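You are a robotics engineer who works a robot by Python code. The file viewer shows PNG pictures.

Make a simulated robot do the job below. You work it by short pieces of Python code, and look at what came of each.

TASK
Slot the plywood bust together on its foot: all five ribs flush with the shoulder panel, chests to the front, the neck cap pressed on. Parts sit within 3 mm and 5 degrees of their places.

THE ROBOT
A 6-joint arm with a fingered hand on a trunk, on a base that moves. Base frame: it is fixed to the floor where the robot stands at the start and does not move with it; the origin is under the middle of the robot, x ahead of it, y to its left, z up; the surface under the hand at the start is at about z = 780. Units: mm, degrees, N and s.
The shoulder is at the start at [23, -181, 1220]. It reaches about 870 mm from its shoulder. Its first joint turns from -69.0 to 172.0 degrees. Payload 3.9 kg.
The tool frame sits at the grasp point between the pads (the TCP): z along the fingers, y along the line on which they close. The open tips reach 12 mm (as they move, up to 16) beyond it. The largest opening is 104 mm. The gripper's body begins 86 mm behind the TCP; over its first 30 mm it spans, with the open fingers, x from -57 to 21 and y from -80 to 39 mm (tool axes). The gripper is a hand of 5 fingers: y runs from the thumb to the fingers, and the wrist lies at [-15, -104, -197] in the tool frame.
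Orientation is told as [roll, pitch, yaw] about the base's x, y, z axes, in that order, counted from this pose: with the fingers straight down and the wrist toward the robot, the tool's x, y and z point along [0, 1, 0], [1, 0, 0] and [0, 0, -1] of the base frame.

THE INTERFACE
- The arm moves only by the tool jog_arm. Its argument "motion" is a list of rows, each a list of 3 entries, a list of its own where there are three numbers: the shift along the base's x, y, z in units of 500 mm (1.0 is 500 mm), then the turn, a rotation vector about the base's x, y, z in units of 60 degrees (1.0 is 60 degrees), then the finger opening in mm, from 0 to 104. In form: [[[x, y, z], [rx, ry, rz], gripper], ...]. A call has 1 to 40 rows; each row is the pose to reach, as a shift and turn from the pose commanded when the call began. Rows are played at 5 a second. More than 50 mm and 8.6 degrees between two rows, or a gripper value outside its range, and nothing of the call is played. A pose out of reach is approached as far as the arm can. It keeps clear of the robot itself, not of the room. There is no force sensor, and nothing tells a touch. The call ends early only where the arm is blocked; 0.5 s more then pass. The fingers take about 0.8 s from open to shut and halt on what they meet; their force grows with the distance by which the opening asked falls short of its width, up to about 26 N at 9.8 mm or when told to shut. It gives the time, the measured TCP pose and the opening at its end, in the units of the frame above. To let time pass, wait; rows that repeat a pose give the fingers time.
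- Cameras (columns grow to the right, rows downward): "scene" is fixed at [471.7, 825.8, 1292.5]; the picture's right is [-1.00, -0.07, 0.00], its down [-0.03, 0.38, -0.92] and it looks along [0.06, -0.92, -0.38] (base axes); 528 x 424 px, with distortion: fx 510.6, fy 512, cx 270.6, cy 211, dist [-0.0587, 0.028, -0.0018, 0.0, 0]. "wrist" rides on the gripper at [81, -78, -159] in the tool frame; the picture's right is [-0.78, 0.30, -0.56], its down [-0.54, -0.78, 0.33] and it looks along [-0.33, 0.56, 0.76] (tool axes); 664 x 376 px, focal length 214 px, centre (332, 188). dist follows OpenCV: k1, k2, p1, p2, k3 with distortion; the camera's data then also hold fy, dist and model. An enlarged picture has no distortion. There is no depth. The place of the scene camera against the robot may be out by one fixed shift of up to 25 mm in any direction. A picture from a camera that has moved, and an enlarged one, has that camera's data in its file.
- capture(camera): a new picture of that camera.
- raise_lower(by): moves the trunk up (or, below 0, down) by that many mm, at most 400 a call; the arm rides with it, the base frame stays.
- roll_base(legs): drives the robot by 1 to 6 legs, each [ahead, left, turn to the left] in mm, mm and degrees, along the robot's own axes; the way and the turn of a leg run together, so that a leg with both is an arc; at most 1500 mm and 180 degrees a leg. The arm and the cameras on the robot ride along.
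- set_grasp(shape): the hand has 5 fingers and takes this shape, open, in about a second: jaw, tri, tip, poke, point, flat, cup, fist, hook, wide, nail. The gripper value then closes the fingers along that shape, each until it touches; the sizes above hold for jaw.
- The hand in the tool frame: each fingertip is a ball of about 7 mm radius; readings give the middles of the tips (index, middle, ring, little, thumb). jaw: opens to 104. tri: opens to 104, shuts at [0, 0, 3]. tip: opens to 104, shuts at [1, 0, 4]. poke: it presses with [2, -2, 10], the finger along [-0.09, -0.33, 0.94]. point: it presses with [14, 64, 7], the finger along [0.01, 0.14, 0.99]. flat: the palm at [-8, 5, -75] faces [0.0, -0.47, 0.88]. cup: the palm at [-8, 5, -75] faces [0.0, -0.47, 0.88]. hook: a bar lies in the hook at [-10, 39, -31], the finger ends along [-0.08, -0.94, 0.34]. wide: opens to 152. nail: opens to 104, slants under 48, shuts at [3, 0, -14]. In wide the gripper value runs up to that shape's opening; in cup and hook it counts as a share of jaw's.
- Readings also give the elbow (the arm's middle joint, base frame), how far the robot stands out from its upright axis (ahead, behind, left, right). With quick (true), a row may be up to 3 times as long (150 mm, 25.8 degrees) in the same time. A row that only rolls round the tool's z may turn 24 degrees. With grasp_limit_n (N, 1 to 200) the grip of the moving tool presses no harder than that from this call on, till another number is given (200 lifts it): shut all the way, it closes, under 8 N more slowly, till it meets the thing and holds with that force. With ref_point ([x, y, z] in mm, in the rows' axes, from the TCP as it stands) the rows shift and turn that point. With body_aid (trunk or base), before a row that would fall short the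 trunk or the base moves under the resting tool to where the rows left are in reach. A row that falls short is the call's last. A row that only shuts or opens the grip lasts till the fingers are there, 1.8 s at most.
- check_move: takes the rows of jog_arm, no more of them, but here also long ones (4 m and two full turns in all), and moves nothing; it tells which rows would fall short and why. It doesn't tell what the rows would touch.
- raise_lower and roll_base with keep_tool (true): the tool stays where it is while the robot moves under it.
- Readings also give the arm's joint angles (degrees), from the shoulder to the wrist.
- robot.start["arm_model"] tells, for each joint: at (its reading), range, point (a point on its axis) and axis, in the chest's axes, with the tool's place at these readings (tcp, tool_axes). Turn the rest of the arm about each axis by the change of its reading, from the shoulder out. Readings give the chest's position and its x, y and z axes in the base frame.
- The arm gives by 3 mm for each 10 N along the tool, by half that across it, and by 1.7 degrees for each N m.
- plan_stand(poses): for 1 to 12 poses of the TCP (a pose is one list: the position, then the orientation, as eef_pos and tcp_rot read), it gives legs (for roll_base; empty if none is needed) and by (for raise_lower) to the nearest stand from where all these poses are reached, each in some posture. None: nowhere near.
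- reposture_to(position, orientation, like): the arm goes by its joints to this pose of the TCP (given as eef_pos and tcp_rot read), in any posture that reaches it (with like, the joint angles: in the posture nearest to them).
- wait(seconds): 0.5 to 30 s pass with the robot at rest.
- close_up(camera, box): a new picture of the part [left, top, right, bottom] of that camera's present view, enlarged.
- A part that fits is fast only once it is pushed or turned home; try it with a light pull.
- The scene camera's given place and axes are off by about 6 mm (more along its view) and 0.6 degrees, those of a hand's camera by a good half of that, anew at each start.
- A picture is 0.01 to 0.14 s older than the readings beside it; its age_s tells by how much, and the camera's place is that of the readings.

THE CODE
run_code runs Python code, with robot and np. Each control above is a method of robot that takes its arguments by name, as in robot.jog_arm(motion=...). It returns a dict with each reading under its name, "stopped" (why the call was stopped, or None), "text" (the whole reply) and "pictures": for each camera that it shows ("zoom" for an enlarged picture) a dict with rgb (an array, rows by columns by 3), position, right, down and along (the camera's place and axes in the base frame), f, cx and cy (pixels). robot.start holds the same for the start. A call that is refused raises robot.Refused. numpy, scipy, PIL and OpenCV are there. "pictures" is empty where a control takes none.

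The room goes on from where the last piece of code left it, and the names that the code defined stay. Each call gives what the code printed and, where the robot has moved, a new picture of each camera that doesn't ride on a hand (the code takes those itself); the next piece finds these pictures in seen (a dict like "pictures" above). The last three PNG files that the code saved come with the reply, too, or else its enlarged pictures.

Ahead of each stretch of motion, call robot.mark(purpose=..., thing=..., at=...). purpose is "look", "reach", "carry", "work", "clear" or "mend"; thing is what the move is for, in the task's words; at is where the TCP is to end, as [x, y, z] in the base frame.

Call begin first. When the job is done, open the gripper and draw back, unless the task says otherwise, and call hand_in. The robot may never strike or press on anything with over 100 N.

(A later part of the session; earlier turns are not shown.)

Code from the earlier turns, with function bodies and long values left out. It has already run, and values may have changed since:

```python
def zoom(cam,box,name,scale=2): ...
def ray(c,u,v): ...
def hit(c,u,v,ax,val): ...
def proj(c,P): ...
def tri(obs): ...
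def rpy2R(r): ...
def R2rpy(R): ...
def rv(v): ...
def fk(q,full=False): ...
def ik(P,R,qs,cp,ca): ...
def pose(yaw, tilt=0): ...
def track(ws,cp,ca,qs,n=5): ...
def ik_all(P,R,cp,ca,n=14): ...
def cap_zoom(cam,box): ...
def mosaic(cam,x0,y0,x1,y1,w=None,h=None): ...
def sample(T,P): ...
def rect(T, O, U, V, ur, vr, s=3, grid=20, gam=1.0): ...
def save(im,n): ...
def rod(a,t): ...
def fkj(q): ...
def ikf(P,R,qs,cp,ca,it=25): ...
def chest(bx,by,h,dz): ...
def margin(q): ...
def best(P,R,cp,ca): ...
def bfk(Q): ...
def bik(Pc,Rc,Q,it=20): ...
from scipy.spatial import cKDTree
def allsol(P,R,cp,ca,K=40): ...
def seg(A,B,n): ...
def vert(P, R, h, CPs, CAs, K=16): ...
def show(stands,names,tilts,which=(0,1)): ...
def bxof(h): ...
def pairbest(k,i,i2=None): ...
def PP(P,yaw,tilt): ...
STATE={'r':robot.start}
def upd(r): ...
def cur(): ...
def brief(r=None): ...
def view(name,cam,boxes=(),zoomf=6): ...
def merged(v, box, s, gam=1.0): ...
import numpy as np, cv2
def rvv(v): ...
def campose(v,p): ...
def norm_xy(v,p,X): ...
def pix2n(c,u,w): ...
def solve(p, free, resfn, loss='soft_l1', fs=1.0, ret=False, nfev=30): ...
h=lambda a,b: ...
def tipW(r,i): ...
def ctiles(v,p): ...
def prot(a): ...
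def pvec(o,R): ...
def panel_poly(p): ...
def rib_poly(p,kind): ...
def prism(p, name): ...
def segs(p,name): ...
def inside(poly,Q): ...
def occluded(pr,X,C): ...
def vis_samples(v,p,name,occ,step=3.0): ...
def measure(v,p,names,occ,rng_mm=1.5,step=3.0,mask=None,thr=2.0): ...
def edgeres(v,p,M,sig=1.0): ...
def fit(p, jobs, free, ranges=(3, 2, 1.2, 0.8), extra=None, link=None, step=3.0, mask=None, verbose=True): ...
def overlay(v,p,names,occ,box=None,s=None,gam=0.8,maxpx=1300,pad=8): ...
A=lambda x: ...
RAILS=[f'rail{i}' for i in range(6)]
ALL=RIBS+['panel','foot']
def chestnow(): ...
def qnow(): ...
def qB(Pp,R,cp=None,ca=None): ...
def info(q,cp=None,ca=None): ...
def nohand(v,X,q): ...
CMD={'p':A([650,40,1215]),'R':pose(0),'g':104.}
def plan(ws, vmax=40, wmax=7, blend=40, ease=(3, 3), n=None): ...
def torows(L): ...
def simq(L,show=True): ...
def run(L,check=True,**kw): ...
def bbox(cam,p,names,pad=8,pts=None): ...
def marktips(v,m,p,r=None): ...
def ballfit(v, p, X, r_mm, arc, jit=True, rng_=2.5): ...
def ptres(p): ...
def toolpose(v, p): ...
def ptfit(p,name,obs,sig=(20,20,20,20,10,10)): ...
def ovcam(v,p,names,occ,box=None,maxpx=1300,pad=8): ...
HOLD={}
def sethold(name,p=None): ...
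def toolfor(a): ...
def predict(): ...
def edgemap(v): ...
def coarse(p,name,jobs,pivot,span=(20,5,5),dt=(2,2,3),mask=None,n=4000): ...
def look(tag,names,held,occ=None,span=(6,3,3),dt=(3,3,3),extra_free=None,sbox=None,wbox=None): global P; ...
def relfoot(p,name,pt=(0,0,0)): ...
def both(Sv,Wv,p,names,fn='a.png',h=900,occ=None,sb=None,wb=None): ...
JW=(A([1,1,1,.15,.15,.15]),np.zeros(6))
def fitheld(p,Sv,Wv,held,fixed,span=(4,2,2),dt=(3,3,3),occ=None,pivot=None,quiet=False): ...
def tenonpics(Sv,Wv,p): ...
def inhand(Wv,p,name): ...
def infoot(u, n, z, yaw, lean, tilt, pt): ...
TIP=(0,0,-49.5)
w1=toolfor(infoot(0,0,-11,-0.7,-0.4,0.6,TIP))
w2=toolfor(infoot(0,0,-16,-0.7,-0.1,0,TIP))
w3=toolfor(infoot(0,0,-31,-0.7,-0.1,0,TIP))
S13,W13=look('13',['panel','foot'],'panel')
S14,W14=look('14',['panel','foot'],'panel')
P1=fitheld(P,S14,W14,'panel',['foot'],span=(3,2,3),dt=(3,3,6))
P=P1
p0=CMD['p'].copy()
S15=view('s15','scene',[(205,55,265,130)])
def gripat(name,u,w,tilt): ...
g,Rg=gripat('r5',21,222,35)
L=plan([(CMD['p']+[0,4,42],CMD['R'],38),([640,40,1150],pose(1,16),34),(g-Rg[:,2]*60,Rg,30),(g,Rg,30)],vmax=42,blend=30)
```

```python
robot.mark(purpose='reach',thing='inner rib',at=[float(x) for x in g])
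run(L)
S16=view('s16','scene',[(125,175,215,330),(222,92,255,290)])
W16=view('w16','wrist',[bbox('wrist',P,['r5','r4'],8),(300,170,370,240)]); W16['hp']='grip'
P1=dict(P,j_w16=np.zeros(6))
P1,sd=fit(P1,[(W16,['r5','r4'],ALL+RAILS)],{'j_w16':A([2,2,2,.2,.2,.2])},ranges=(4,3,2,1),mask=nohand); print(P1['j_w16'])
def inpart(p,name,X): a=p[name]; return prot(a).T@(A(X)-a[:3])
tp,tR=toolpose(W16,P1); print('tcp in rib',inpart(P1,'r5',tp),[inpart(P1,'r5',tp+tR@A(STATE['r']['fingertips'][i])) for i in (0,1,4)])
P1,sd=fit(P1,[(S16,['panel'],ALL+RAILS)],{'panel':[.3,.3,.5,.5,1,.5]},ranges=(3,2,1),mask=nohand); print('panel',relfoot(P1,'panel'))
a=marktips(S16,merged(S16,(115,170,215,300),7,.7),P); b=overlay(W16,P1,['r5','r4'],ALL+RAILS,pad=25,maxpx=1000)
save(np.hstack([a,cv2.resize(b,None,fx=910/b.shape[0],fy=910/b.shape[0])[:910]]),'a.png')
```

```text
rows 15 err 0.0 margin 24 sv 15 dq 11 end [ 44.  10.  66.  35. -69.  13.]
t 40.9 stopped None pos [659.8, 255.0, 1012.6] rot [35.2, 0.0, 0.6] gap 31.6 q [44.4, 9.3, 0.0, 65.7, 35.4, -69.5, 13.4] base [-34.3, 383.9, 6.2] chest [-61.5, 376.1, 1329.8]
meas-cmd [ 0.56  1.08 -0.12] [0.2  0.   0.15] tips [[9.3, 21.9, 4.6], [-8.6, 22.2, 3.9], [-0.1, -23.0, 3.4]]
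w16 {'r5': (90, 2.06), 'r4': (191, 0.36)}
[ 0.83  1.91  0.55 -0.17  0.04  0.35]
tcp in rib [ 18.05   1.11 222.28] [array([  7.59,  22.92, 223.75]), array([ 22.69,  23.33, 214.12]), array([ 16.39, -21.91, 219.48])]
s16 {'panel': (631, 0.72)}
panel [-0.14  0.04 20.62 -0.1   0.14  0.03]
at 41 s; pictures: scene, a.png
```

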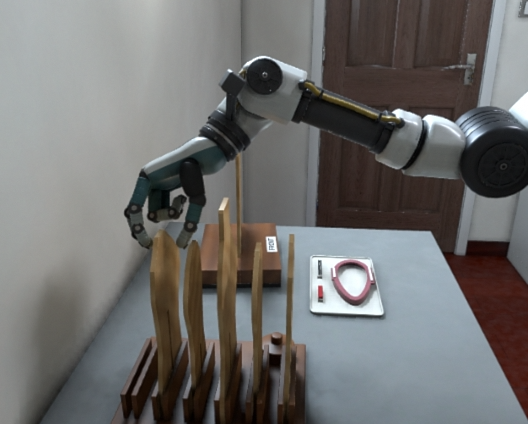

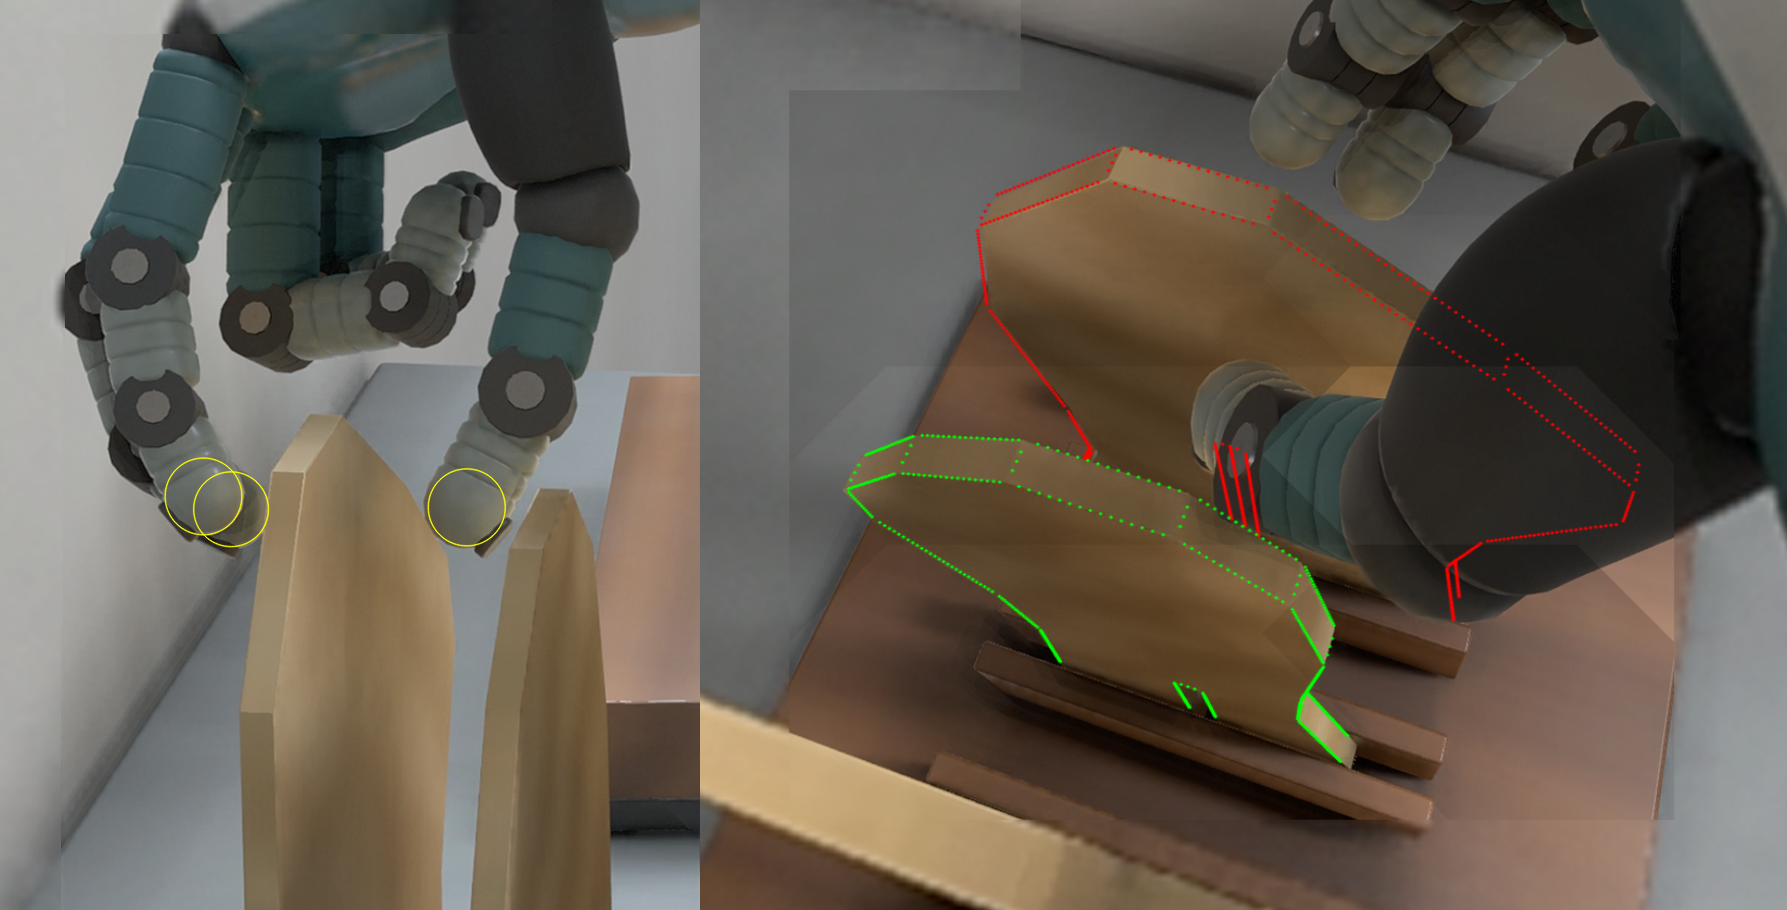

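```python
P['panel']=P1['panel']; P['j_w16']=P1['j_w16']
p0=CMD['p']+[-0.5,-5.3,0]; Rg=CMD['R']
run([(CMD['p']+[-0.3,-3.5,0],Rg,22),(p0,Rg,14),(p0,Rg,0)],grasp_limit_n=12)
sethold('r5')
robot.mark(purpose='carry',thing='inner rib',at=[600,-166,1064])
run(plan([(p0+[0,0,62],Rg,0)],vmax=20,ease=(2,2)))
P['r5']=predict()
S17,W17=look('17',['r5','r4'],'r5')
P1=dict(P,j_w17=np.zeros(6))
P1,sd=fit(P1,[(W17,['r4'],['r3']+RAILS)],{'j_w17':JW},ranges=(3,2,1),mask=nohand)
P1=coarse(P1,'r5',[(S17,ALL+RAILS),(W17,ALL+RAILS)],cur()[0],span=(15,6,4),dt=(3,3,3),mask=nohand)
P1,sd=fit(P1,[(S17,['r5'],ALL+RAILS),(W17,['r5','r4'],ALL+RAILS)],{'r5':[3,3,3,2,2,2],'j_w17':JW},ranges=(3,2,1,.8),mask=nohand)
print(P['r5'],P1['r5'],sd['r5'])
both(S17,W17,P1,['r5','r4'],sb=(115,140,215,380))
```

```text
rows 3 err 0.0 margin 33 sv 78 dq 1 end [ 44.  10.  66.  36. -69.  13.]
t 42.8 stopped None pos [658.5, 249.0, 1012.1] rot [35.2, 0.0, 0.6] gap 2.1 q [44.2, 9.9, 0.0, 66.0, 35.9, -69.6, 13.3] base [-34.3, 383.9, 6.2] chest [-61.5, 376.2, 1329.8]
meas-cmd [-0.24  0.38 -0.62] [0.2  0.   0.15] tips [[9.4, 4.6, 5.1], [-9.6, 5.8, 3.1], [-0.7, -10.9, 2.1]]
rows 6 err 0.0 margin 33 sv 79 dq 2 end [ 47.  11.  71.  35. -77.  18.]
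t 44.4 stopped None pos [659.7, 248.4, 1076.0] rot [35.2, 0.0, 0.6] gap 2.2 q [47.4, 10.4, 0.0, 71.8, 34.8, -77.4, 18.1] base [-34.3, 383.9, 6.2] chest [-61.3, 376.1, 1329.8]
meas-cmd [ 0.96 -0.22  1.28] [0.2  0.   0.15] tips [[8.5, 4.5, 4.5], [-9.6, 5.8, 3.1], [0.4, -10.2, 2.2]]
w17 {'r4': (210, 0.2)}
coarse [ 5.16 -2.06 -1.78 -2.49 -2.27 -0.54] 0.421
s17 {'r5': (351, 0.17)}
w17 {'r5': (165, 0.28), 'r4': (211, 0.2)}
[659.38 275.91 852.81 -89.55   0.08   0.26] [646.99 266.48 852.69 -84.51  -1.92  -1.28] [0.04 0.11 0.1  0.03 0.01 0.05]
at 44 s; pictures: scene, a.png
```

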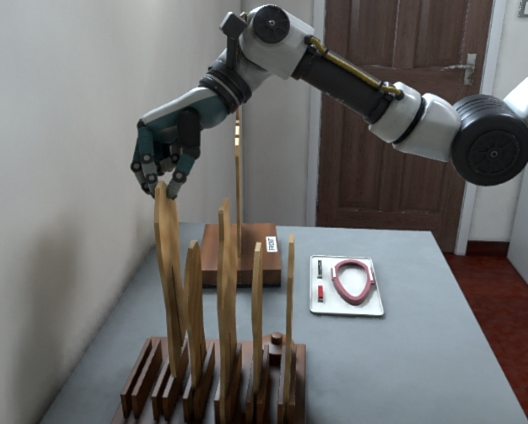

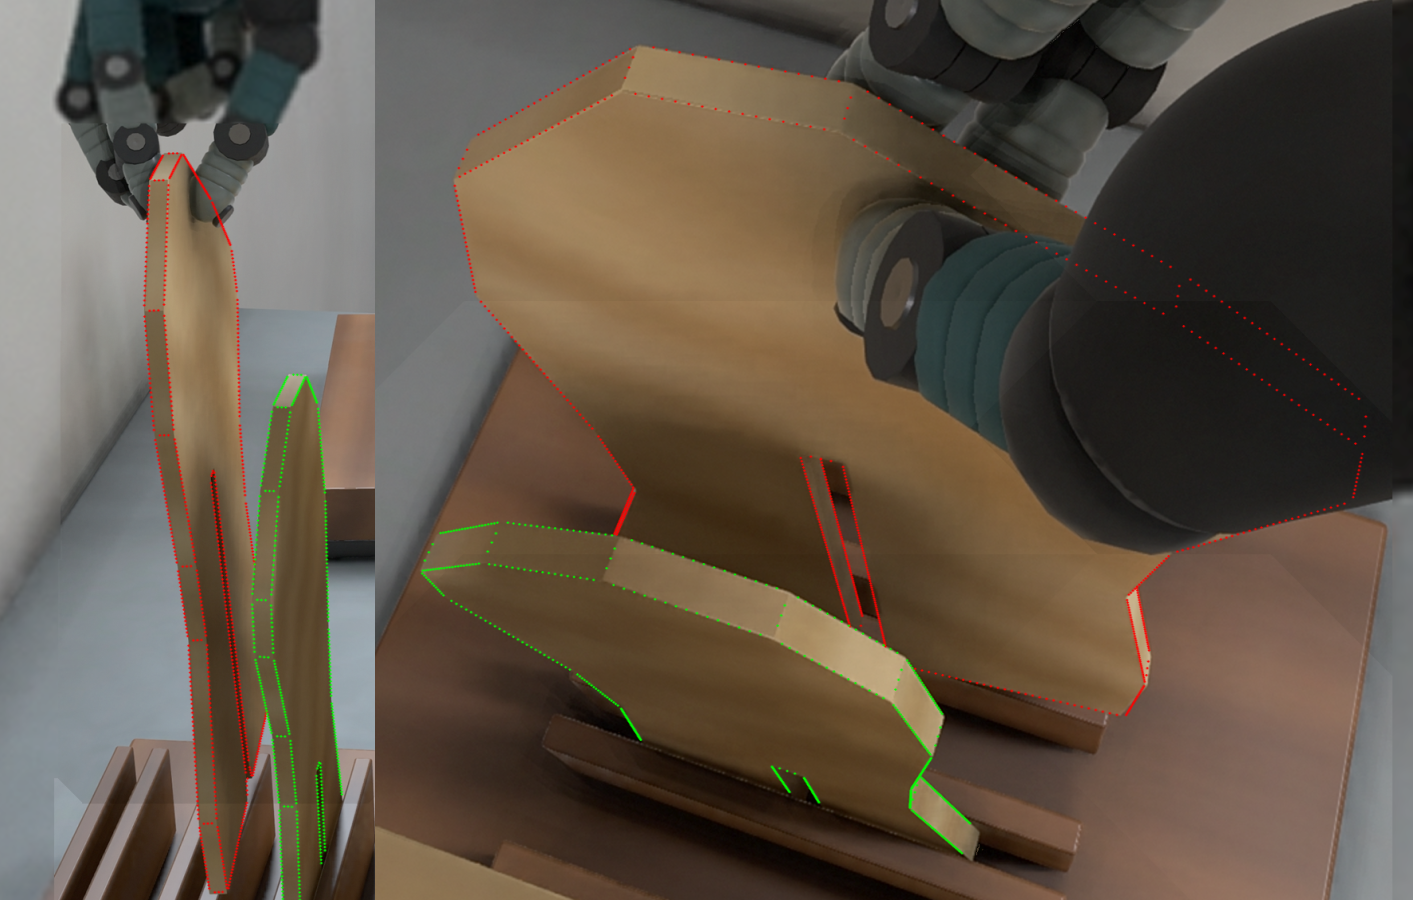

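```python
P=P1; sethold('r5')
tp,tR=toolpose(W17,P); print('tips in rib',[inpart(P,'r5',tp+tR@A(STATE['r']['fingertips'][i])) for i in (0,1,4)])
def cloud(p,name,step=3.):
    poly,t,o,R=prism(p,name); lo,hi=poly.min(0),poly.max(0)
    G=np.stack(np.meshgrid(np.arange(lo[0],hi[0],step),np.arange(lo[1],hi[1],step)),-1).reshape(-1,2); G=G[inside(poly,G)]
    E=np.concatenate([a+(b-a)*np.linspace(0,1,int(np.linalg.norm(b-a)/1.5)+2)[:,None] for a,b in zip(poly,np.roll(poly,-1,0))])
    ys=np.linspace(-t/2,t/2,max(2,int(t/step)+1))
    X=np.concatenate([np.c_[G[:,0],np.full(len(G),y),G[:,1]] for y in (-t/2,t/2)]+[np.c_[E[:,0],np.full(len(E),y),E[:,1]] for y in ys])
    return X,o,R
def world(p,names): return {n:cKDTree((lambda X,o,R:X@R.T+o)(*cloud(p,n))) for n in names}
def handballs(gap):
    e=max(gap,6)/2-3; B=[]
    def line(a,b,ra,rb,n=4):
        for s in np.linspace(0,1,n): B.append((*(A(a)*(1-s)+A(b)*s),ra*(1-s)+rb*s))
    for x,k in ((8.5,0),(-8.7,3)):
        line((x,9+e,3.5),(x,21+e*.9+k,-9),7.3,8); line((x,21+e*.9+k,-9),(x+1,34+e*.6+k,-33),8,9); line((x+1,34+e*.6+k,-33),(x,32,-72),9,10)
    line((0,-10-e,2),(2,-19-e*.9,-15),8,9.5); line((2,-19-e*.9,-15),(4,-29-e*.6,-48),9.5,12); line((4,-29-e*.6,-48),(4,-15,-85),14,17)
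    for x,z in ((-25,-36),(-40,-43)): line((x,17,z),(x,-6,z-4),8,8); line((x,17,z),(x,25,-72),8,9); line((x,-6,z-4),(x,-8,z-17),8,7)
    for x in (5,-20,-42): line((x,25,-76),(x*.6-6,-45,-118),15,22,5)
    line((-15,-55,-135),(-15,-104,-197),36,48); line((81,-78,-159),(50,-78,-165),24,15,2)
    return A(B)
def clearance(L,obst,held=True,p=None,sub=3):
    p=p or P; Wd=world(p,obst); res={}; X=cloud(p,HOLD['name'],6.)[0] if held else None
    prev=(CMD['p'],CMD['R'],CMD['g'])
    for i,l in enumerate(L):
        for s,(pp,RR) in zip(np.linspace(0,1,sub+1)[1:],seg(prev[:2],l[:2],sub)):
            B=handballs(prev[2]*(1-s)+l[2]*s); Bw=B[:,:3]@RR.T+pp
            for n,T in Wd.items():
                d=(T.query(Bw)[0]-B[:,3]).min(); k=('hand',n)
                if d<res.get(k,(1e9,))[0]: res[k]=(round(d,1),i)
                if held:
                    d=T.query(X@(RR@HOLD['R']).T+pp+RR@HOLD['o'],distance_upper_bound=60)[0].min(); k=('part',n)
                    if d<res.get(k,(1e9,))[0]: res[k]=(round(d,1),i)
        prev=l
    print({k:(float(v[0]),v[1]) for k,v in res.items() if v[0]<35})
def onpanel(u,h,n=0,lean=0,tilt=0,yaw=0,p=None):
    a=(p or P)['panel']; R=prot(a); return pvec(a[:3]+R@[u,n,h],R@prot([0,0,0,90+yaw,lean,tilt]))
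def relpanel(p,name,pt=(0,0,0)):
    F_=p['panel'];R_=prot(F_);a=p[name]; v=pvec(R_.T@(a[:3]+prot(a)@A(pt)-F_[:3]),R_.T@prot(a)); v[3]-=90; return v
ws=[[662,225,965,-88,0,0],[655,110,1100,-112,0,0],[638,-50,1148,-158,0,0],onpanel(-38,305),onpanel(-36,239+11)]
L=plan([(*toolfor(a),0) for a in ws],vmax=36,wmax=7,blend=45,ease=(3,4)); simq(L); print(robot.check_move(motion=torows(L))['text'].split('\n')[0])
clearance(L,['panel','r4','r3','r2','r1'])
```

```text
tips in rib [array([ 14.58,   8.11, 224.91]), array([ 30.01,   8.4 , 215.26]), array([ 21.18,  -7.11, 221.46])]
rows 23 err 0.0 margin 16 sv 71 dq 6 end [ 65.  35.  68.  -9. -91.  76.]
every row is in reach
{('part', 'r4'): (17.7, 0), ('part', 'panel'): (9.9, 22)}
at 44 s; pictures: scene
```

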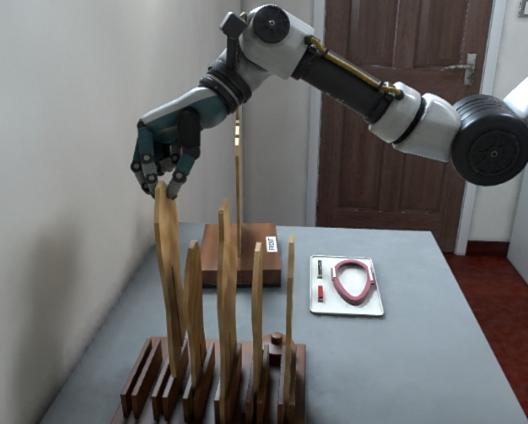

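```python
run(L)
P['r5']=predict()
def lookrib(tag,name,fixed,span=(5,3,3),dt=(3,3,3),show=True,shape=None,pfree=(.01,.01,.01,.3,.5,.3)):
    global P
    occ=ALL+RAILS
    Sv=view('s'+tag,'scene',[bbox('scene',P,[name],8),bbox('scene',P,['panel'],6)]); Wv=view('w'+tag,'wrist',[bbox('wrist',P,[name]+fixed,8)]); Wv['hp']='grip'
    return (Sv,Wv,fitrib(Sv,Wv,name,fixed,span,dt,show,shape,pfree))
def fitrib(Sv,Wv,name,fixed,span=(5,3,3),dt=(3,3,3),show=True,shape=None,pfree=None):
    occ=ALL+RAILS; jn='j_'+Wv['name']; p=dict(P); p[jn]=np.zeros(6)
    p,_=fit(p,[(Wv,fixed,occ)],{jn:JW},ranges=(4,3,2,1),mask=nohand,verbose=False)
    p=coarse(p,name,[(Sv,occ),(Wv,occ)],cur()[0],span=span,dt=dt,mask=nohand,n=3000)
    fr={name:[3,3,3,2,2,2],jn:JW,'panel':[.05,.05,.05,.2,.4,.2]}
    if shape: fr[shape]=np.where(p[shape]==0,0,1.5)
    p,sd=fit(p,[(Sv,[name]+fixed,occ),(Wv,[name]+fixed,occ)],fr,ranges=(3,2,1,.7),mask=nohand)
    print('rel to panel',relpanel(p,name),'sd',sd[name]); print('panel',relfoot(p,'panel'),'jit',p[jn])
    if show: both(Sv,Wv,p,[name]+fixed,h=800)
    return p
S18,W18,P1=lookrib('18','r5',['panel','foot'])
```

```text
rows 23 err 0.0 margin 16 sv 71 dq 6 end [ 65.  35.  68.  -9. -91.  76.]
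t 49.4 stopped None pos [600.6, -169.3, 1313.8] rot [36.1, -1.5, -87.9] gap 1.0 q [65.9, 34.6, 0.0, 67.9, -9.8, -91.6, 75.1] base [-34.3, 383.9, 6.2] chest [-62.5, 374.6, 1330.0]
meas-cmd [ 0.56  0.44 -0.06] [0.21 0.28 0.25] tips [[8.5, 5.2, 4.8], [-8.4, 7.1, 3.8], [0.4, -10.2, 2.2]]
coarse [ 1.29 -0.5  -1.18 -1.41  1.01  0.16] 0.543
s18 {'r5': (314, 0.29), 'panel': (807, 0.43), 'foot': (193, 0.31)}
w18 {'r5': (215, 0.39), 'panel': (505, 0.27), 'foot': (161, 0.37)}
rel to panel [-32.47   5.37 248.21   1.14  -0.56  -1.22] sd [0.06 0.23 0.08 0.08 0.06 0.03]
panel [-0.13 -0.06 20.62 -0.17 -0.04  0.05] jit [-1.43 -1.15 -1.12  0.17 -0.03 -0.1 ]
at 49 s; pictures: scene, a.png
```

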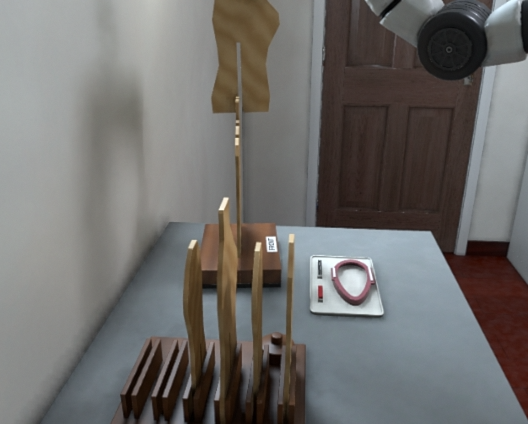

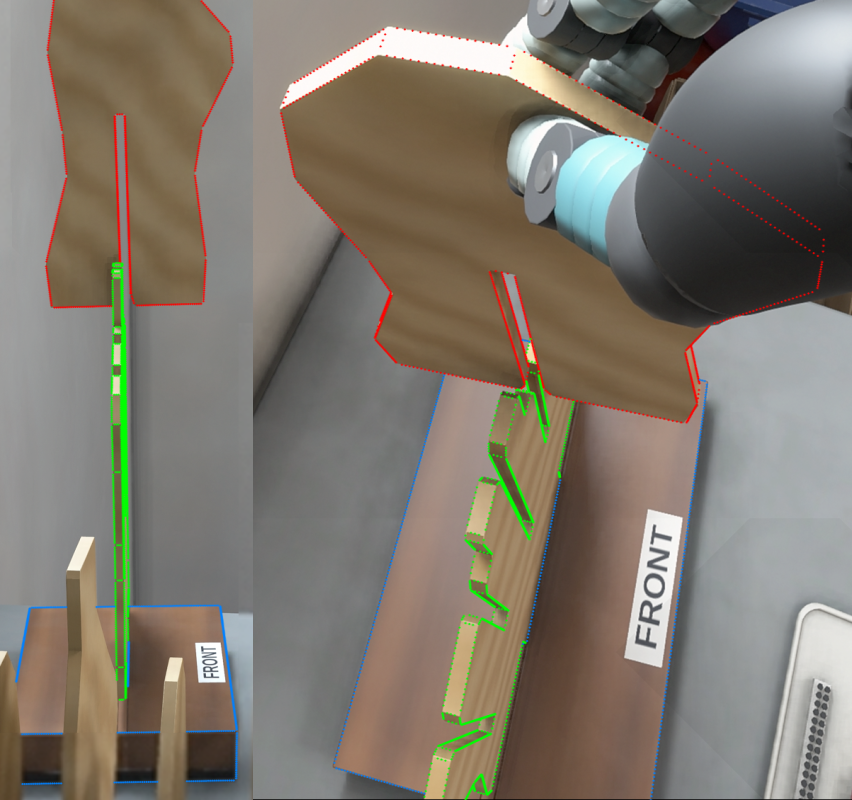

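```python
P=P1
P1=fitrib(S18,W18,'r5',['panel','foot'],span=(.5,.5,.5),dt=(.5,.5,.5),show=False,shape='shi'); print(P1['shi'].round(1).tolist())
P=P1; sethold('r5')
robot.mark(purpose='work',thing='inner rib into the panel',at=[600,-166,1064])
L1=plan([(*toolfor(onpanel(-36,245)),0)],n=3,ease=(1,1))
L2=[(*toolfor(onpanel(-36,h)),0) for h in (241,235,226,214,198,180,163,150,143)]
run(L1+L2)
P['r5']=predict()
S19,W19,P1=lookrib('19','r5',['panel','foot'],span=(3,2,2),dt=(3,3,5))
```

```text
coarse [ 0.07 -0.03 -0.08  0.17 -0.11  0.48] 0.234
s18 {'r5': (313, 0.16), 'panel': (806, 0.42), 'foot': (193, 0.31)}
w18 {'r5': (215, 0.31), 'panel': (505, 0.25), 'foot': (161, 0.33)}
rel to panel [-32.54   5.29 248.2    1.12  -0.49  -1.15] sd [0.09 0.27 0.1  0.11 0.07 0.06]
panel [-0.12 -0.12 20.63 -0.16 -0.05  0.08] jit [-1.48 -0.75 -0.87  0.14 -0.03 -0.08]
[[54.3, 0.0], [57.4, 31.6], [50.2, 90.0], [55.7, 120.2], [77.2, 160.1], [75.4, 179.8], [49.3, 208.3], [12.1, 239.6], [-12.1, 239.6], [-39.7, 208.7], [-46.8, 170.2], [-39.4, 119.1], [-37.7, 90.1], [-55.6, 29.9], [-53.8, 0.0]]
rows 12 err 0.0 margin 25 sv 75 dq 3 end [ 48.  37.  74.  -5. -83.  87.]
t 52.2 stopped None pos [601.3, -171.1, 1207.8] rot [37.6, -1.9, -89.1] gap 1.2 q [47.3, 37.3, 0.0, 75.1, -5.0, -84.1, 87.0] base [-34.3, 383.9, 6.2] chest [-62.8, 374.4, 1330.0]
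meas-cmd [ 0.23 -0.33 -0.51] [ 0.19 -0.02  0.22] tips [[8.9, 3.8, 5.1], [-9.3, 5.4, 3.7], [0.4, -10.2, 2.2]]
coarse [ 1.62 -1.26  0.09 -0.23 -1.01 -0.36] 0.082
s19 {'r5': (350, 0.23), 'panel': (758, 0.51), 'foot': (191, 0.3)}
w19 {'r5': (195, 0.28), 'panel': (513, 0.23), 'foot': (124, 0.42)}
rel to panel [-31.45   0.16 142.81   1.7   -1.26   0.11] sd [0.05 0.16 0.06 0.08 0.06 0.02]
panel [-0.12 -0.13 20.64 -0.16 -0.07  0.05] jit [-3.25 -0.18  0.4   0.25  0.02 -0.02]
at 52 s; pictures: scene, a.png
```

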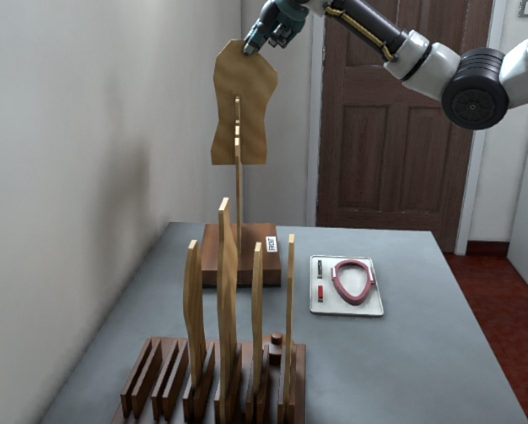

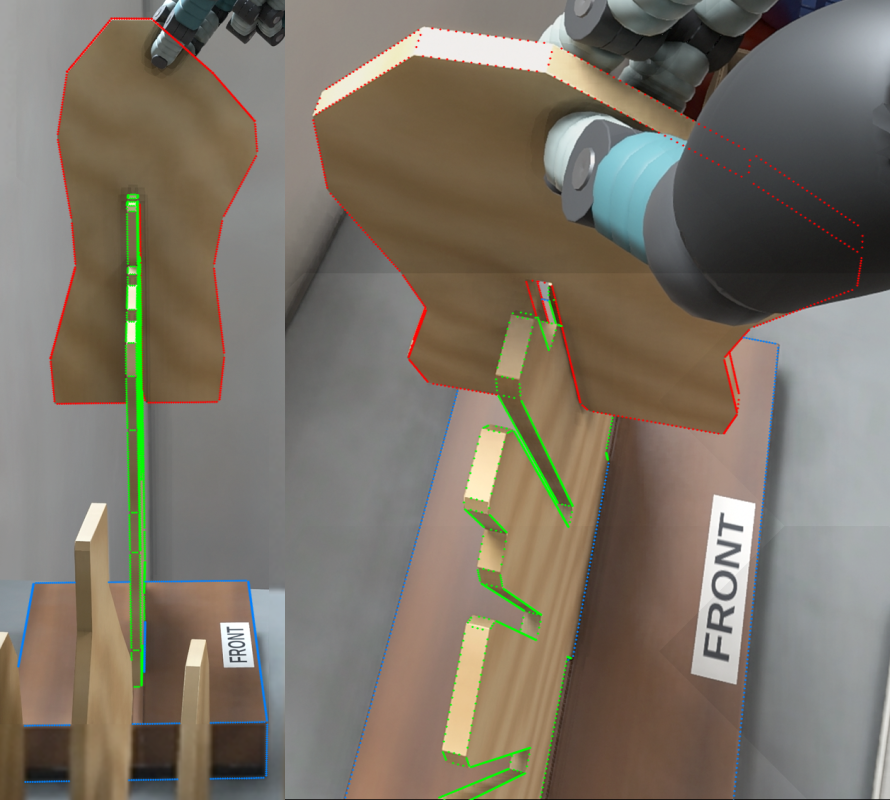

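```python
P=P1; sethold('r5')
print('slot end',relpanel(P,'r5',(0,0,130)))
L=[(*toolfor(onpanel(-36+du,h,lean=ln,yaw=yw)),0) for h,du,ln,yw in ((138,2.2,-.6,1.2),(129,0.3,0,0.7),(119,-0.3,0.2,0.4),(110,-0.5,0.3,0.4),(102,-0.5,0.3,0.4),(94,-0.5,0.3,0.4),(90,-0.5,0.3,0.4))]
run(L)
P['r5']=predict()
S20,W20,P1=lookrib('20','r5',['panel','foot'],span=(3,2,2),dt=(3,3,12))
```

```text
slot end [-34.31   0.34 272.78   1.7   -1.26   0.11]
rows 7 err 0.0 margin 32 sv 80 dq 2 end [ 41.  36.  74.  -8. -78.  92.]
t 54.0 stopped None pos [601.0, -170.3, 1153.9] rot [37.5, -3.6, -90.8] gap 1.2 q [41.1, 35.9, 0.0, 74.2, -8.4, -79.0, 92.2] base [-34.3, 383.9, 6.2] chest [-62.9, 374.6, 1330.0]
meas-cmd [-0.39 -1.15 -1.78] [ 0.04  0.17 -0.19] tips [[8.3, 5.1, 5.6], [-9.3, 5.4, 3.7], [0.4, -10.2, 2.2]]
coarse [-0.28 -0.12 -0.2   0.71 -0.87  0.07] 0.109
s20 {'r5': (333, 0.31), 'panel': (658, 0.49), 'foot': (192, 0.25)}
w20 {'r5': (189, 0.31), 'panel': (366, 0.22), 'foot': (122, 0.38)}
rel to panel [-37.2    0.16  89.82   0.     0.22  -0.21] sd [0.06 0.14 0.08 0.08 0.06 0.02]
panel [-0.13 -0.15 20.65 -0.17 -0.07  0.05] jit [-2.12  0.16 -0.04  0.16 -0.06 -0.06]
at 54 s; pictures: scene, a.png
```

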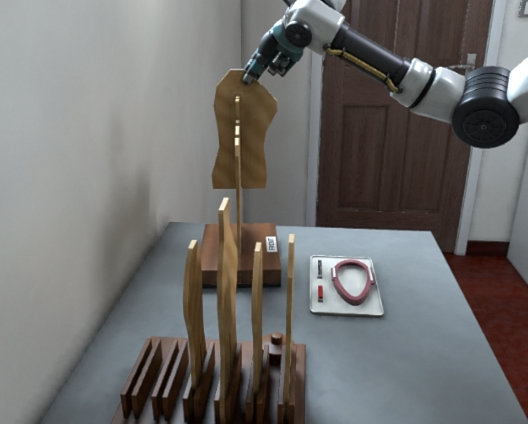

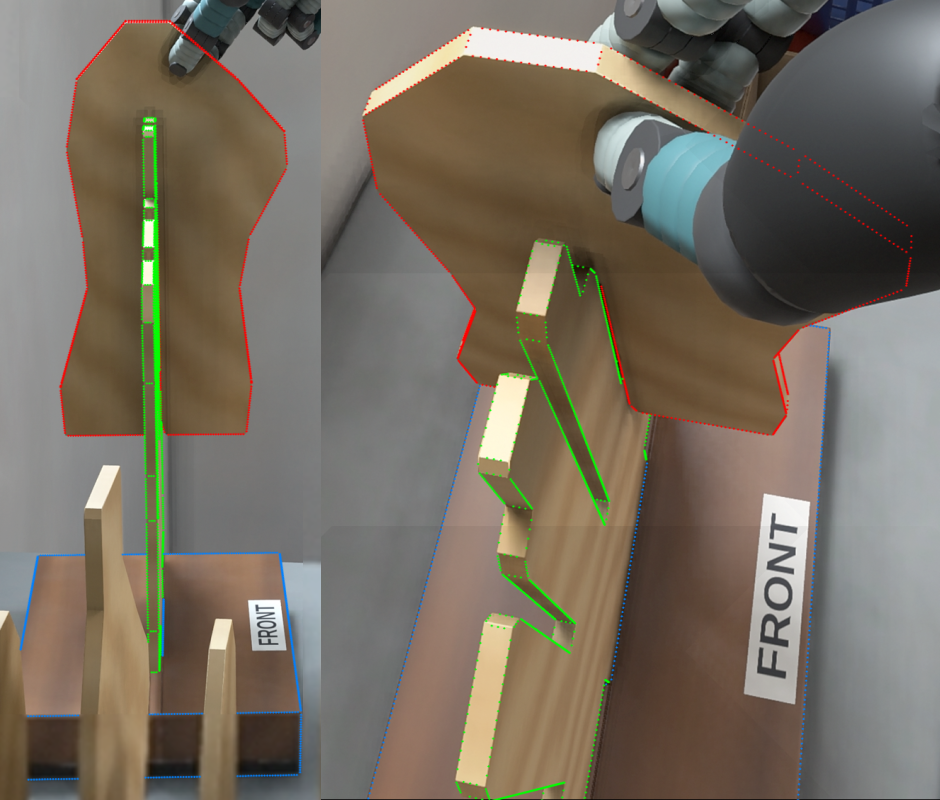

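```python
P=P1; sethold('r5')
tp,tR=toolfor(onpanel(-36.3,-3,n=0.1,lean=0.1,tilt=-0.2))
L=plan([(tp,tR,0)],vmax=16,ease=(2,4)); clearance(L,['panel'],held=False)
run(L)
P['r5']=onpanel(-36,0)
S21,W21,P1=lookrib('21','r5',['panel','foot'],span=(2,1,1),dt=(2,2,12))
```

```text
{('hand', 'panel'): (3.4, 8)}
rows 9 err 0.0 margin 37 sv 85 dq 2 end [ 33.  34.  68. -11. -67. 100.]
t 56.3 stopped None pos [601.7, -168.5, 1064.2] rot [37.7, -3.4, -90.8] gap 1.4 q [33.3, 33.5, 0.0, 69.0, -11.4, -68.4, 99.4] base [-34.3, 383.9, 6.2] chest [-63.0, 375.3, 1329.8]
meas-cmd [0.11 0.09 1.34] [ 0.12 -0.03 -0.17] tips [[8.3, 5.1, 5.6], [-9.3, 5.4, 3.7], [0.4, -10.2, 2.2]]
coarse [-1.31  0.06 -0.06  0.45  0.77 -1.  ] 0.188
s21 {'r5': (284, 0.3), 'panel': (584, 0.55), 'foot': (162, 0.29)}
w21 {'r5': (75, 0.32), 'panel': (374, 0.34), 'foot': (88, 0.4)}
rel to panel [-35.94  -0.54  -0.58  -1.21   0.07   0.05] sd [0.07 0.14 0.09 0.12 0.07 0.03]
panel [-0.15 -0.15 20.66 -0.18  0.1   0.28] jit [-1.44 -0.56  0.46  0.1  -0.05 -0.09]
at 56 s; pictures: scene, a.png
```

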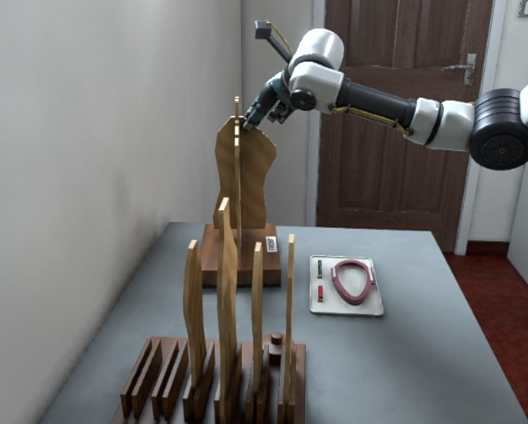

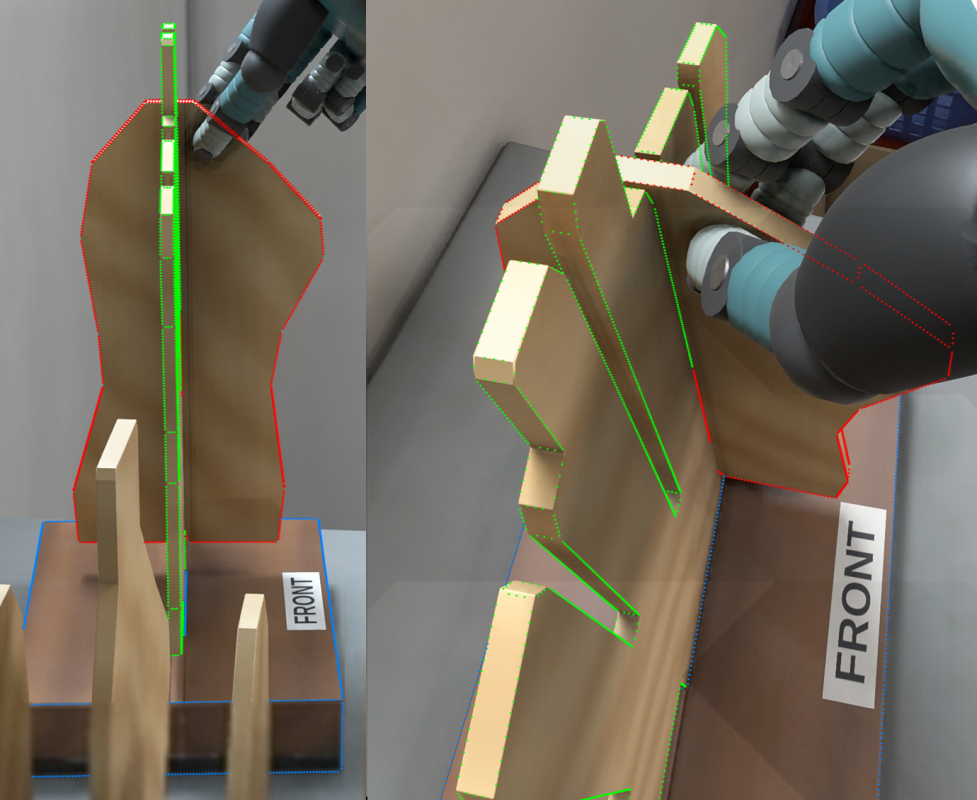

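```python
P=P1; P['panel']=P['panel'].copy()
def release(back=45,gap=24,up=2):
    p0=CMD['p']+[0,0,up];Rg=CMD['R'].copy()
    return [(p0,Rg,10),(p0,Rg,gap),(p0,Rg,gap)]
robot.mark(purpose='clear',thing='inner rib',at=[float(x) for x in CMD['p']-CMD['R'][:,2]*50])
run(release(),check=False)
g,Rg=gripat('r1',23.5,222,35); print(g)
L=plan([(CMD['p']-CMD['R'][:,2]*55,CMD['R'],24),([535,-30,1125],pose(-55,35),28),(g-Rg[:,2]*65,Rg,30),(g,Rg,30)],vmax=42,wmax=8,blend=30)
simq(L); print(robot.check_move(motion=torows(L))['text'].split('\n')[0]); clearance(L,['panel','r1','r2','r3','r4','r5'],held=False)
```

```text
t 57.9 stopped None pos [602.2, -168.9, 1064.6] rot [37.5, -3.5, -90.8] gap 25.7 q [33.4, 33.6, 0.0, 69.0, -11.2, -68.5, 99.3] base [-34.3, 383.9, 6.2] chest [-63.2, 375.3, 1329.6]
meas-cmd [ 0.61 -0.31 -0.26] [ 0.02  0.17 -0.18] tips [[8.9, 19.6, 3.4], [-9.6, 19.0, 4.1], [0.0, -20.1, 2.7]]
[ 499.51  249.   1012.01]
rows 18 err 0.0 margin 27 sv 47 dq 8 end [ 15.  15. 112.  37. -79.  29.]
every row is in reach
{('hand', 'panel'): (7.2, 0), ('hand', 'r1'): (10.8, 17), ('hand', 'r2'): (4.5, 17), ('hand', 'r3'): (29.0, 17), ('hand', 'r5'): (4.5, 0)}
at 58 s; pictures: scene
```

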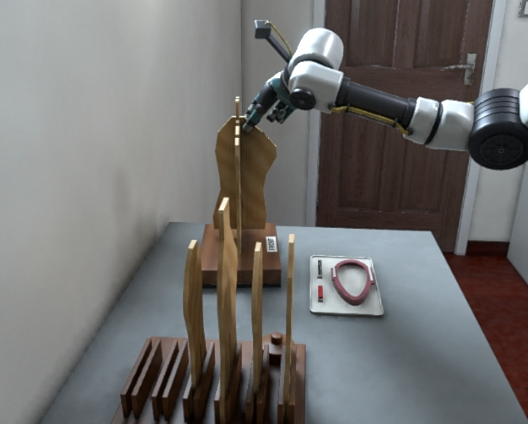

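```python
L=plan([(CMD['p']-CMD['R'][:,2]*55,CMD['R'],24),([535,-30,1125],pose(-55,35),26),(g-Rg[:,2]*65,Rg,26),(g,Rg,26)],vmax=42,wmax=8,blend=30)
robot.mark(purpose='reach',thing='inner rib',at=[float(x) for x in g])
run(L)
def atgrip(tag,name,others):
    Wv=view('w'+tag,'wrist',[bbox('wrist',P,[name]+others,8)]); Wv['hp']='grip'; jn='j_w'+tag
    p=dict(P); p[jn]=np.zeros(6)
    p,sd=fit(p,[(Wv,[name]+others,ALL+RAILS)],{jn:A([2,2,2,.2,.2,.2])},ranges=(4,3,2,1),mask=nohand); print('jit',p[jn])
    tp,tR=toolpose(Wv,p); print('tcp in rib',inpart(p,name,tp),[inpart(p,name,tp+tR@A(STATE['r']['fingertips'][i])) for i in (0,1,4)])
    save(overlay(Wv,p,[name]+others,ALL+RAILS,pad=25,maxpx=900),'a.png')
    return Wv,p,inpart(p,name,tp)
W22,P1,tc=atgrip('22','r1',['r2','r3'])
S22=view('s22','scene',[bbox('scene',P,['r5','panel'],6)])
P1,sd=fit(P1,[(S22,['r5','panel'],ALL+RAILS)],{'r5':[.2,.2,1,3,.2,.5],'panel':[.05,.05,.05,.2,.4,.2]},ranges=(2,1,.7)); print(relpanel(P1,'r5'),sd['r5'],relfoot(P1,'panel'))
```

```text
rows 18 err 0.0 margin 27 sv 47 dq 8 end [ 15.  15. 112.  37. -79.  29.]
t 61.9 stopped None pos [499.0, 250.1, 1013.9] rot [35.0, 0.0, 0.2] gap 27.2 q [14.9, 14.8, 0.0, 112.2, 36.4, -80.2, 29.2] base [-34.3, 383.9, 6.2] chest [-63.6, 376.8, 1330.3]
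meas-cmd [-0.51  1.1   1.89] [ 0.    0.   -0.28] tips [[8.6, 20.0, 3.7], [-9.3, 20.4, 4.2], [-0.1, -21.2, 2.7]]
w22 {'r1': (118, 0.51), 'r2': (38, 0.33), 'r3': (56, 0.28)}
jit [ 0.35  1.04 -0.26 -0.04  0.25  0.02]
tcp in rib [ 21.45  -0.93 223.28] [array([ 12.37,  19.13, 225.02]), array([ 26.78,  19.39, 214.38]), array([ 19.9 , -22.13, 221.15])]
s22 {'r5': (258, 0.32), 'panel': (570, 0.49)}
[-35.98  -0.63  -0.53  -0.79   0.27   0.12] [0.09 0.19 0.13 0.46 0.15 0.04] [-0.15 -0.15 20.66 -0.18 -0.07  0.09]
at 62 s; pictures: scene, a.png
```

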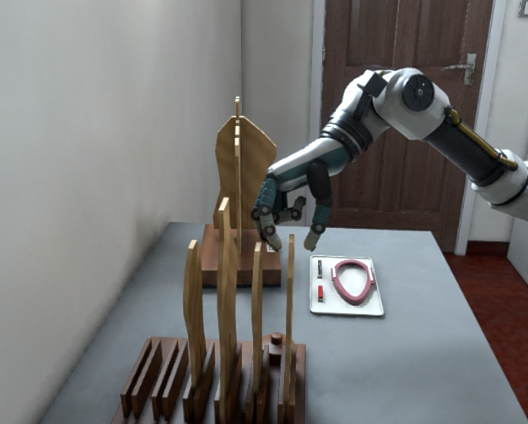

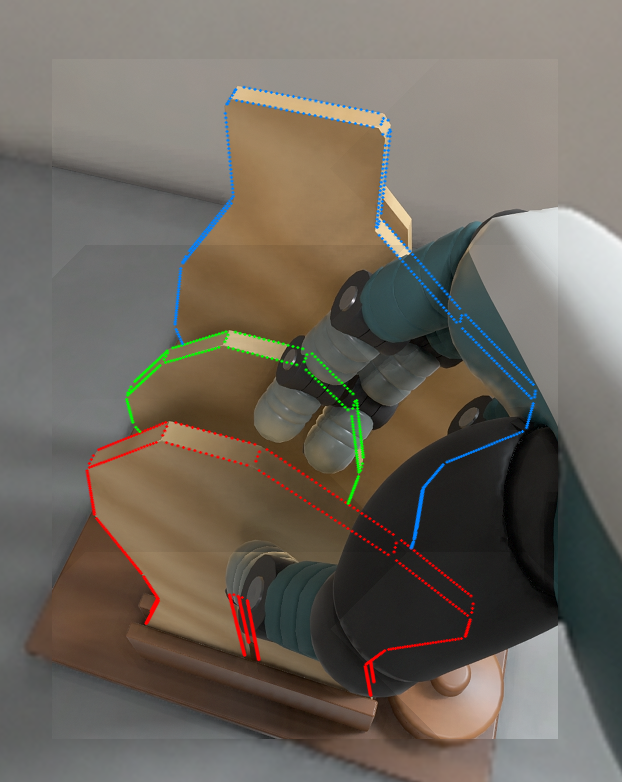

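```python
P['r5']=P1['r5'];P['panel']=P1['panel']
def grab(name,tc,want,lift=62,at=None,what='rib'):
    R=prot(P[name]); d=R@(A(want)-tc); print('shift',d)
    p0=CMD['p']+d; Rg=CMD['R']
    run([(CMD['p']+d*.7,Rg,20),(p0,Rg,13),(p0,Rg,0)],grasp_limit_n=12,check=False)
    sethold(name)
    robot.mark(purpose='carry',thing=what,at=[float(x) for x in at])
    run(plan([(p0+[0,0,lift],Rg,0)],vmax=20,ease=(2,2)))
    P[name]=predict()
def inair(tag,name,others):
    Sv,Wv=look(tag,[name]+others,name); jn='j_w'+tag; p=dict(P); p[jn]=np.zeros(6)
    if others: p,sd=fit(p,[(Wv,others,ALL+RAILS)],{jn:JW},ranges=(3,2,1),mask=nohand,verbose=False)
    p=coarse(p,name,[(Sv,ALL+RAILS),(Wv,ALL+RAILS)],cur()[0],span=(12,6,4),dt=(3,3,3),mask=nohand)
    p,sd=fit(p,[(Sv,[name],ALL+RAILS),(Wv,[name]+others,ALL+RAILS)],{name:[3,3,3,2,2,2],jn:JW},ranges=(3,2,1,.8),mask=nohand)
    print(P[name],'->',p[name],sd[name]); tp,tR=toolpose(Wv,p); print('tips in rib',[inpart(p,name,tp+tR@A(STATE['r']['fingertips'][i])) for i in (0,1,4)])
    both(Sv,Wv,p,[name]+others,h=700); return Sv,Wv,p
grab('r1',tc,(22.7,2.2,222.5),at=[592,-97,1064],what='inner rib')
S23,W23,P1=inair('23','r1',['r3'])
```

```text
shift [ 3.14 -1.22 -0.77]
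t 64.2 stopped None pos [503.2, 248.2, 1012.9] rot [35.0, 0.0, 0.2] gap 2.0 q [15.4, 15.0, 0.0, 111.3, 36.6, -79.9, 28.9] base [-34.3, 383.9, 6.2] chest [-63.6, 376.7, 1330.3]
meas-cmd [0.55 0.42 1.67] [ 0.    0.   -0.28] tips [[7.5, 6.6, 4.3], [-8.6, 7.3, 3.1], [0.3, -9.8, 2.2]]
rows 6 err 0.0 margin 28 sv 79 dq 2 end [ 20.  18. 115.  39. -87.  34.]
t 65.8 stopped None pos [503.9, 247.5, 1073.7] rot [35.0, 0.0, 0.2] gap 1.9 q [20.8, 16.9, 0.0, 116.0, 38.4, -88.2, 34.5] base [-34.3, 383.9, 6.2] chest [-63.3, 376.5, 1330.3]
meas-cmd [ 1.25 -0.28  0.47] [ 0.    0.   -0.28] tips [[7.5, 6.6, 4.3], [-8.6, 7.3, 3.1], [0.3, -9.8, 2.2]]
coarse [ 1.27 -0.85 -2.65  0.93 -1.93 -0.41] 0.282
s23 {'r1': (181, 0.18)}
w23 {'r1': (173, 0.39), 'r3': (27, 0.15)}
[499.79 272.95 852.05 -89.52   0.13   0.12] -> [497.35 260.83 849.37 -87.98  -0.76  -2.54] [0.12 0.34 0.18 0.11 0.02 0.11]
tips in rib [array([ 14.9 ,   9.33, 223.49]), array([ 28.42,   9.71, 214.64]), array([ 21.36,  -7.25, 220.56])]
at 66 s; pictures: scene, a.png
```

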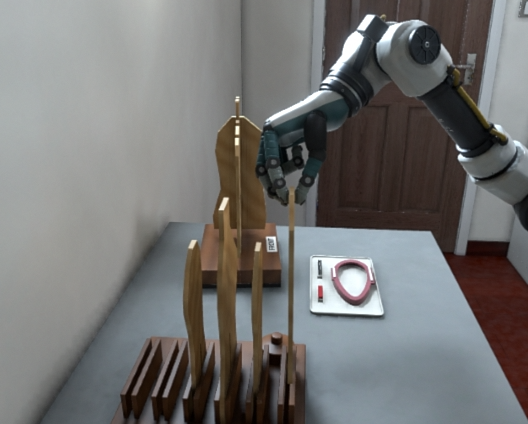

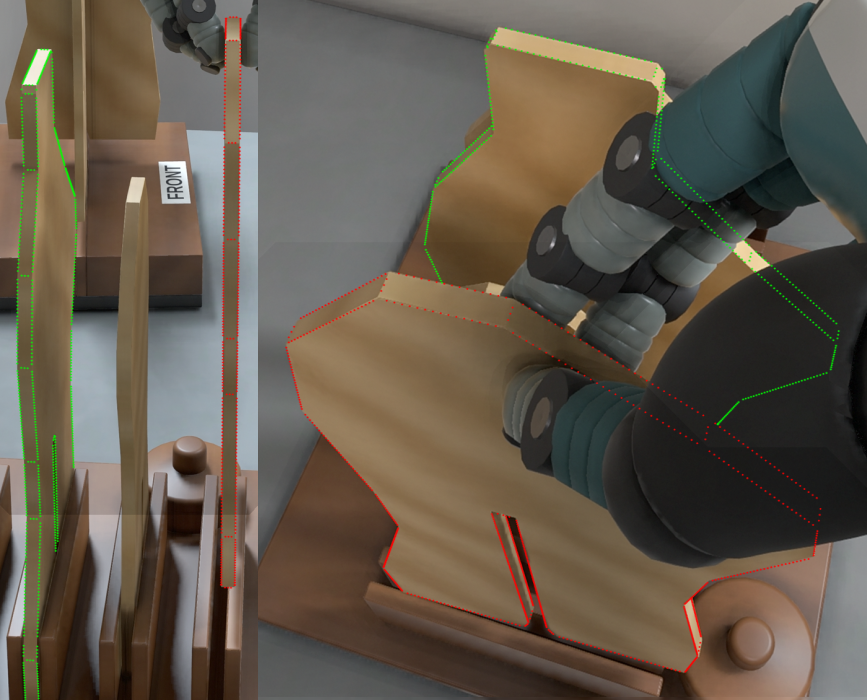

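```python
P=P1; sethold('r1')
ws=[[497,250,950,-89,0,-1],[507,165,1050,-98,0,0],[570,15,1112,-148,0,0.5],onpanel(44,266,tilt=1,n=-2),onpanel(37.5,251,n=-3.8,tilt=1)]
L=plan([(*toolfor(a),0) for a in ws],vmax=36,wmax=7,blend=40,ease=(3,4)); clearance(L,['panel','r5','r4','r3','r2'])
run(L)
P['r1']=predict()
S24,W24,P1=lookrib('24','r1',['panel','foot','r5'])
```

```text
{('part', 'r2'): (26.6, 6), ('part', 'panel'): (10.8, 20)}
rows 21 err 0.0 margin 6 sv 47 dq 9 end [ 59.  31.  83.  -9. -99.  78.]
t 70.7 stopped None pos [590.6, -95.0, 1315.8] rot [38.5, -0.6, -84.9] gap 1.7 q [59.9, 30.3, 0.0, 83.2, -9.6, -100.0, 77.9] base [-34.3, 383.9, 6.2] chest [-62.3, 375.1, 1329.1]
meas-cmd [0.4  0.66 0.01] [ 0.02  0.21 -0.17] tips [[7.5, 6.6, 4.3], [-8.9, 6.8, 3.9], [-0.6, -8.9, 2.7]]
coarse [ 0.61  0.15 -1.17 -0.73  1.54 -1.15] 0.208
s24 {'r1': (289, 0.19), 'panel': (555, 0.59), 'foot': (163, 0.31), 'r5': (265, 0.38)}
w24 {'r1': (153, 0.21), 'panel': (360, 0.24), 'foot': (220, 0.36)}
rel to panel [ 38.85   1.11 249.33   0.45   0.13  -0.11] sd [0.06 0.23 0.08 0.1  0.05 0.03]
panel [-0.14 -0.13 20.67 -0.21 -0.08  0.12] jit [-3.16 -0.2  -0.    0.1  -0.05 -0.14]
at 71 s; pictures: scene, a.png
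```

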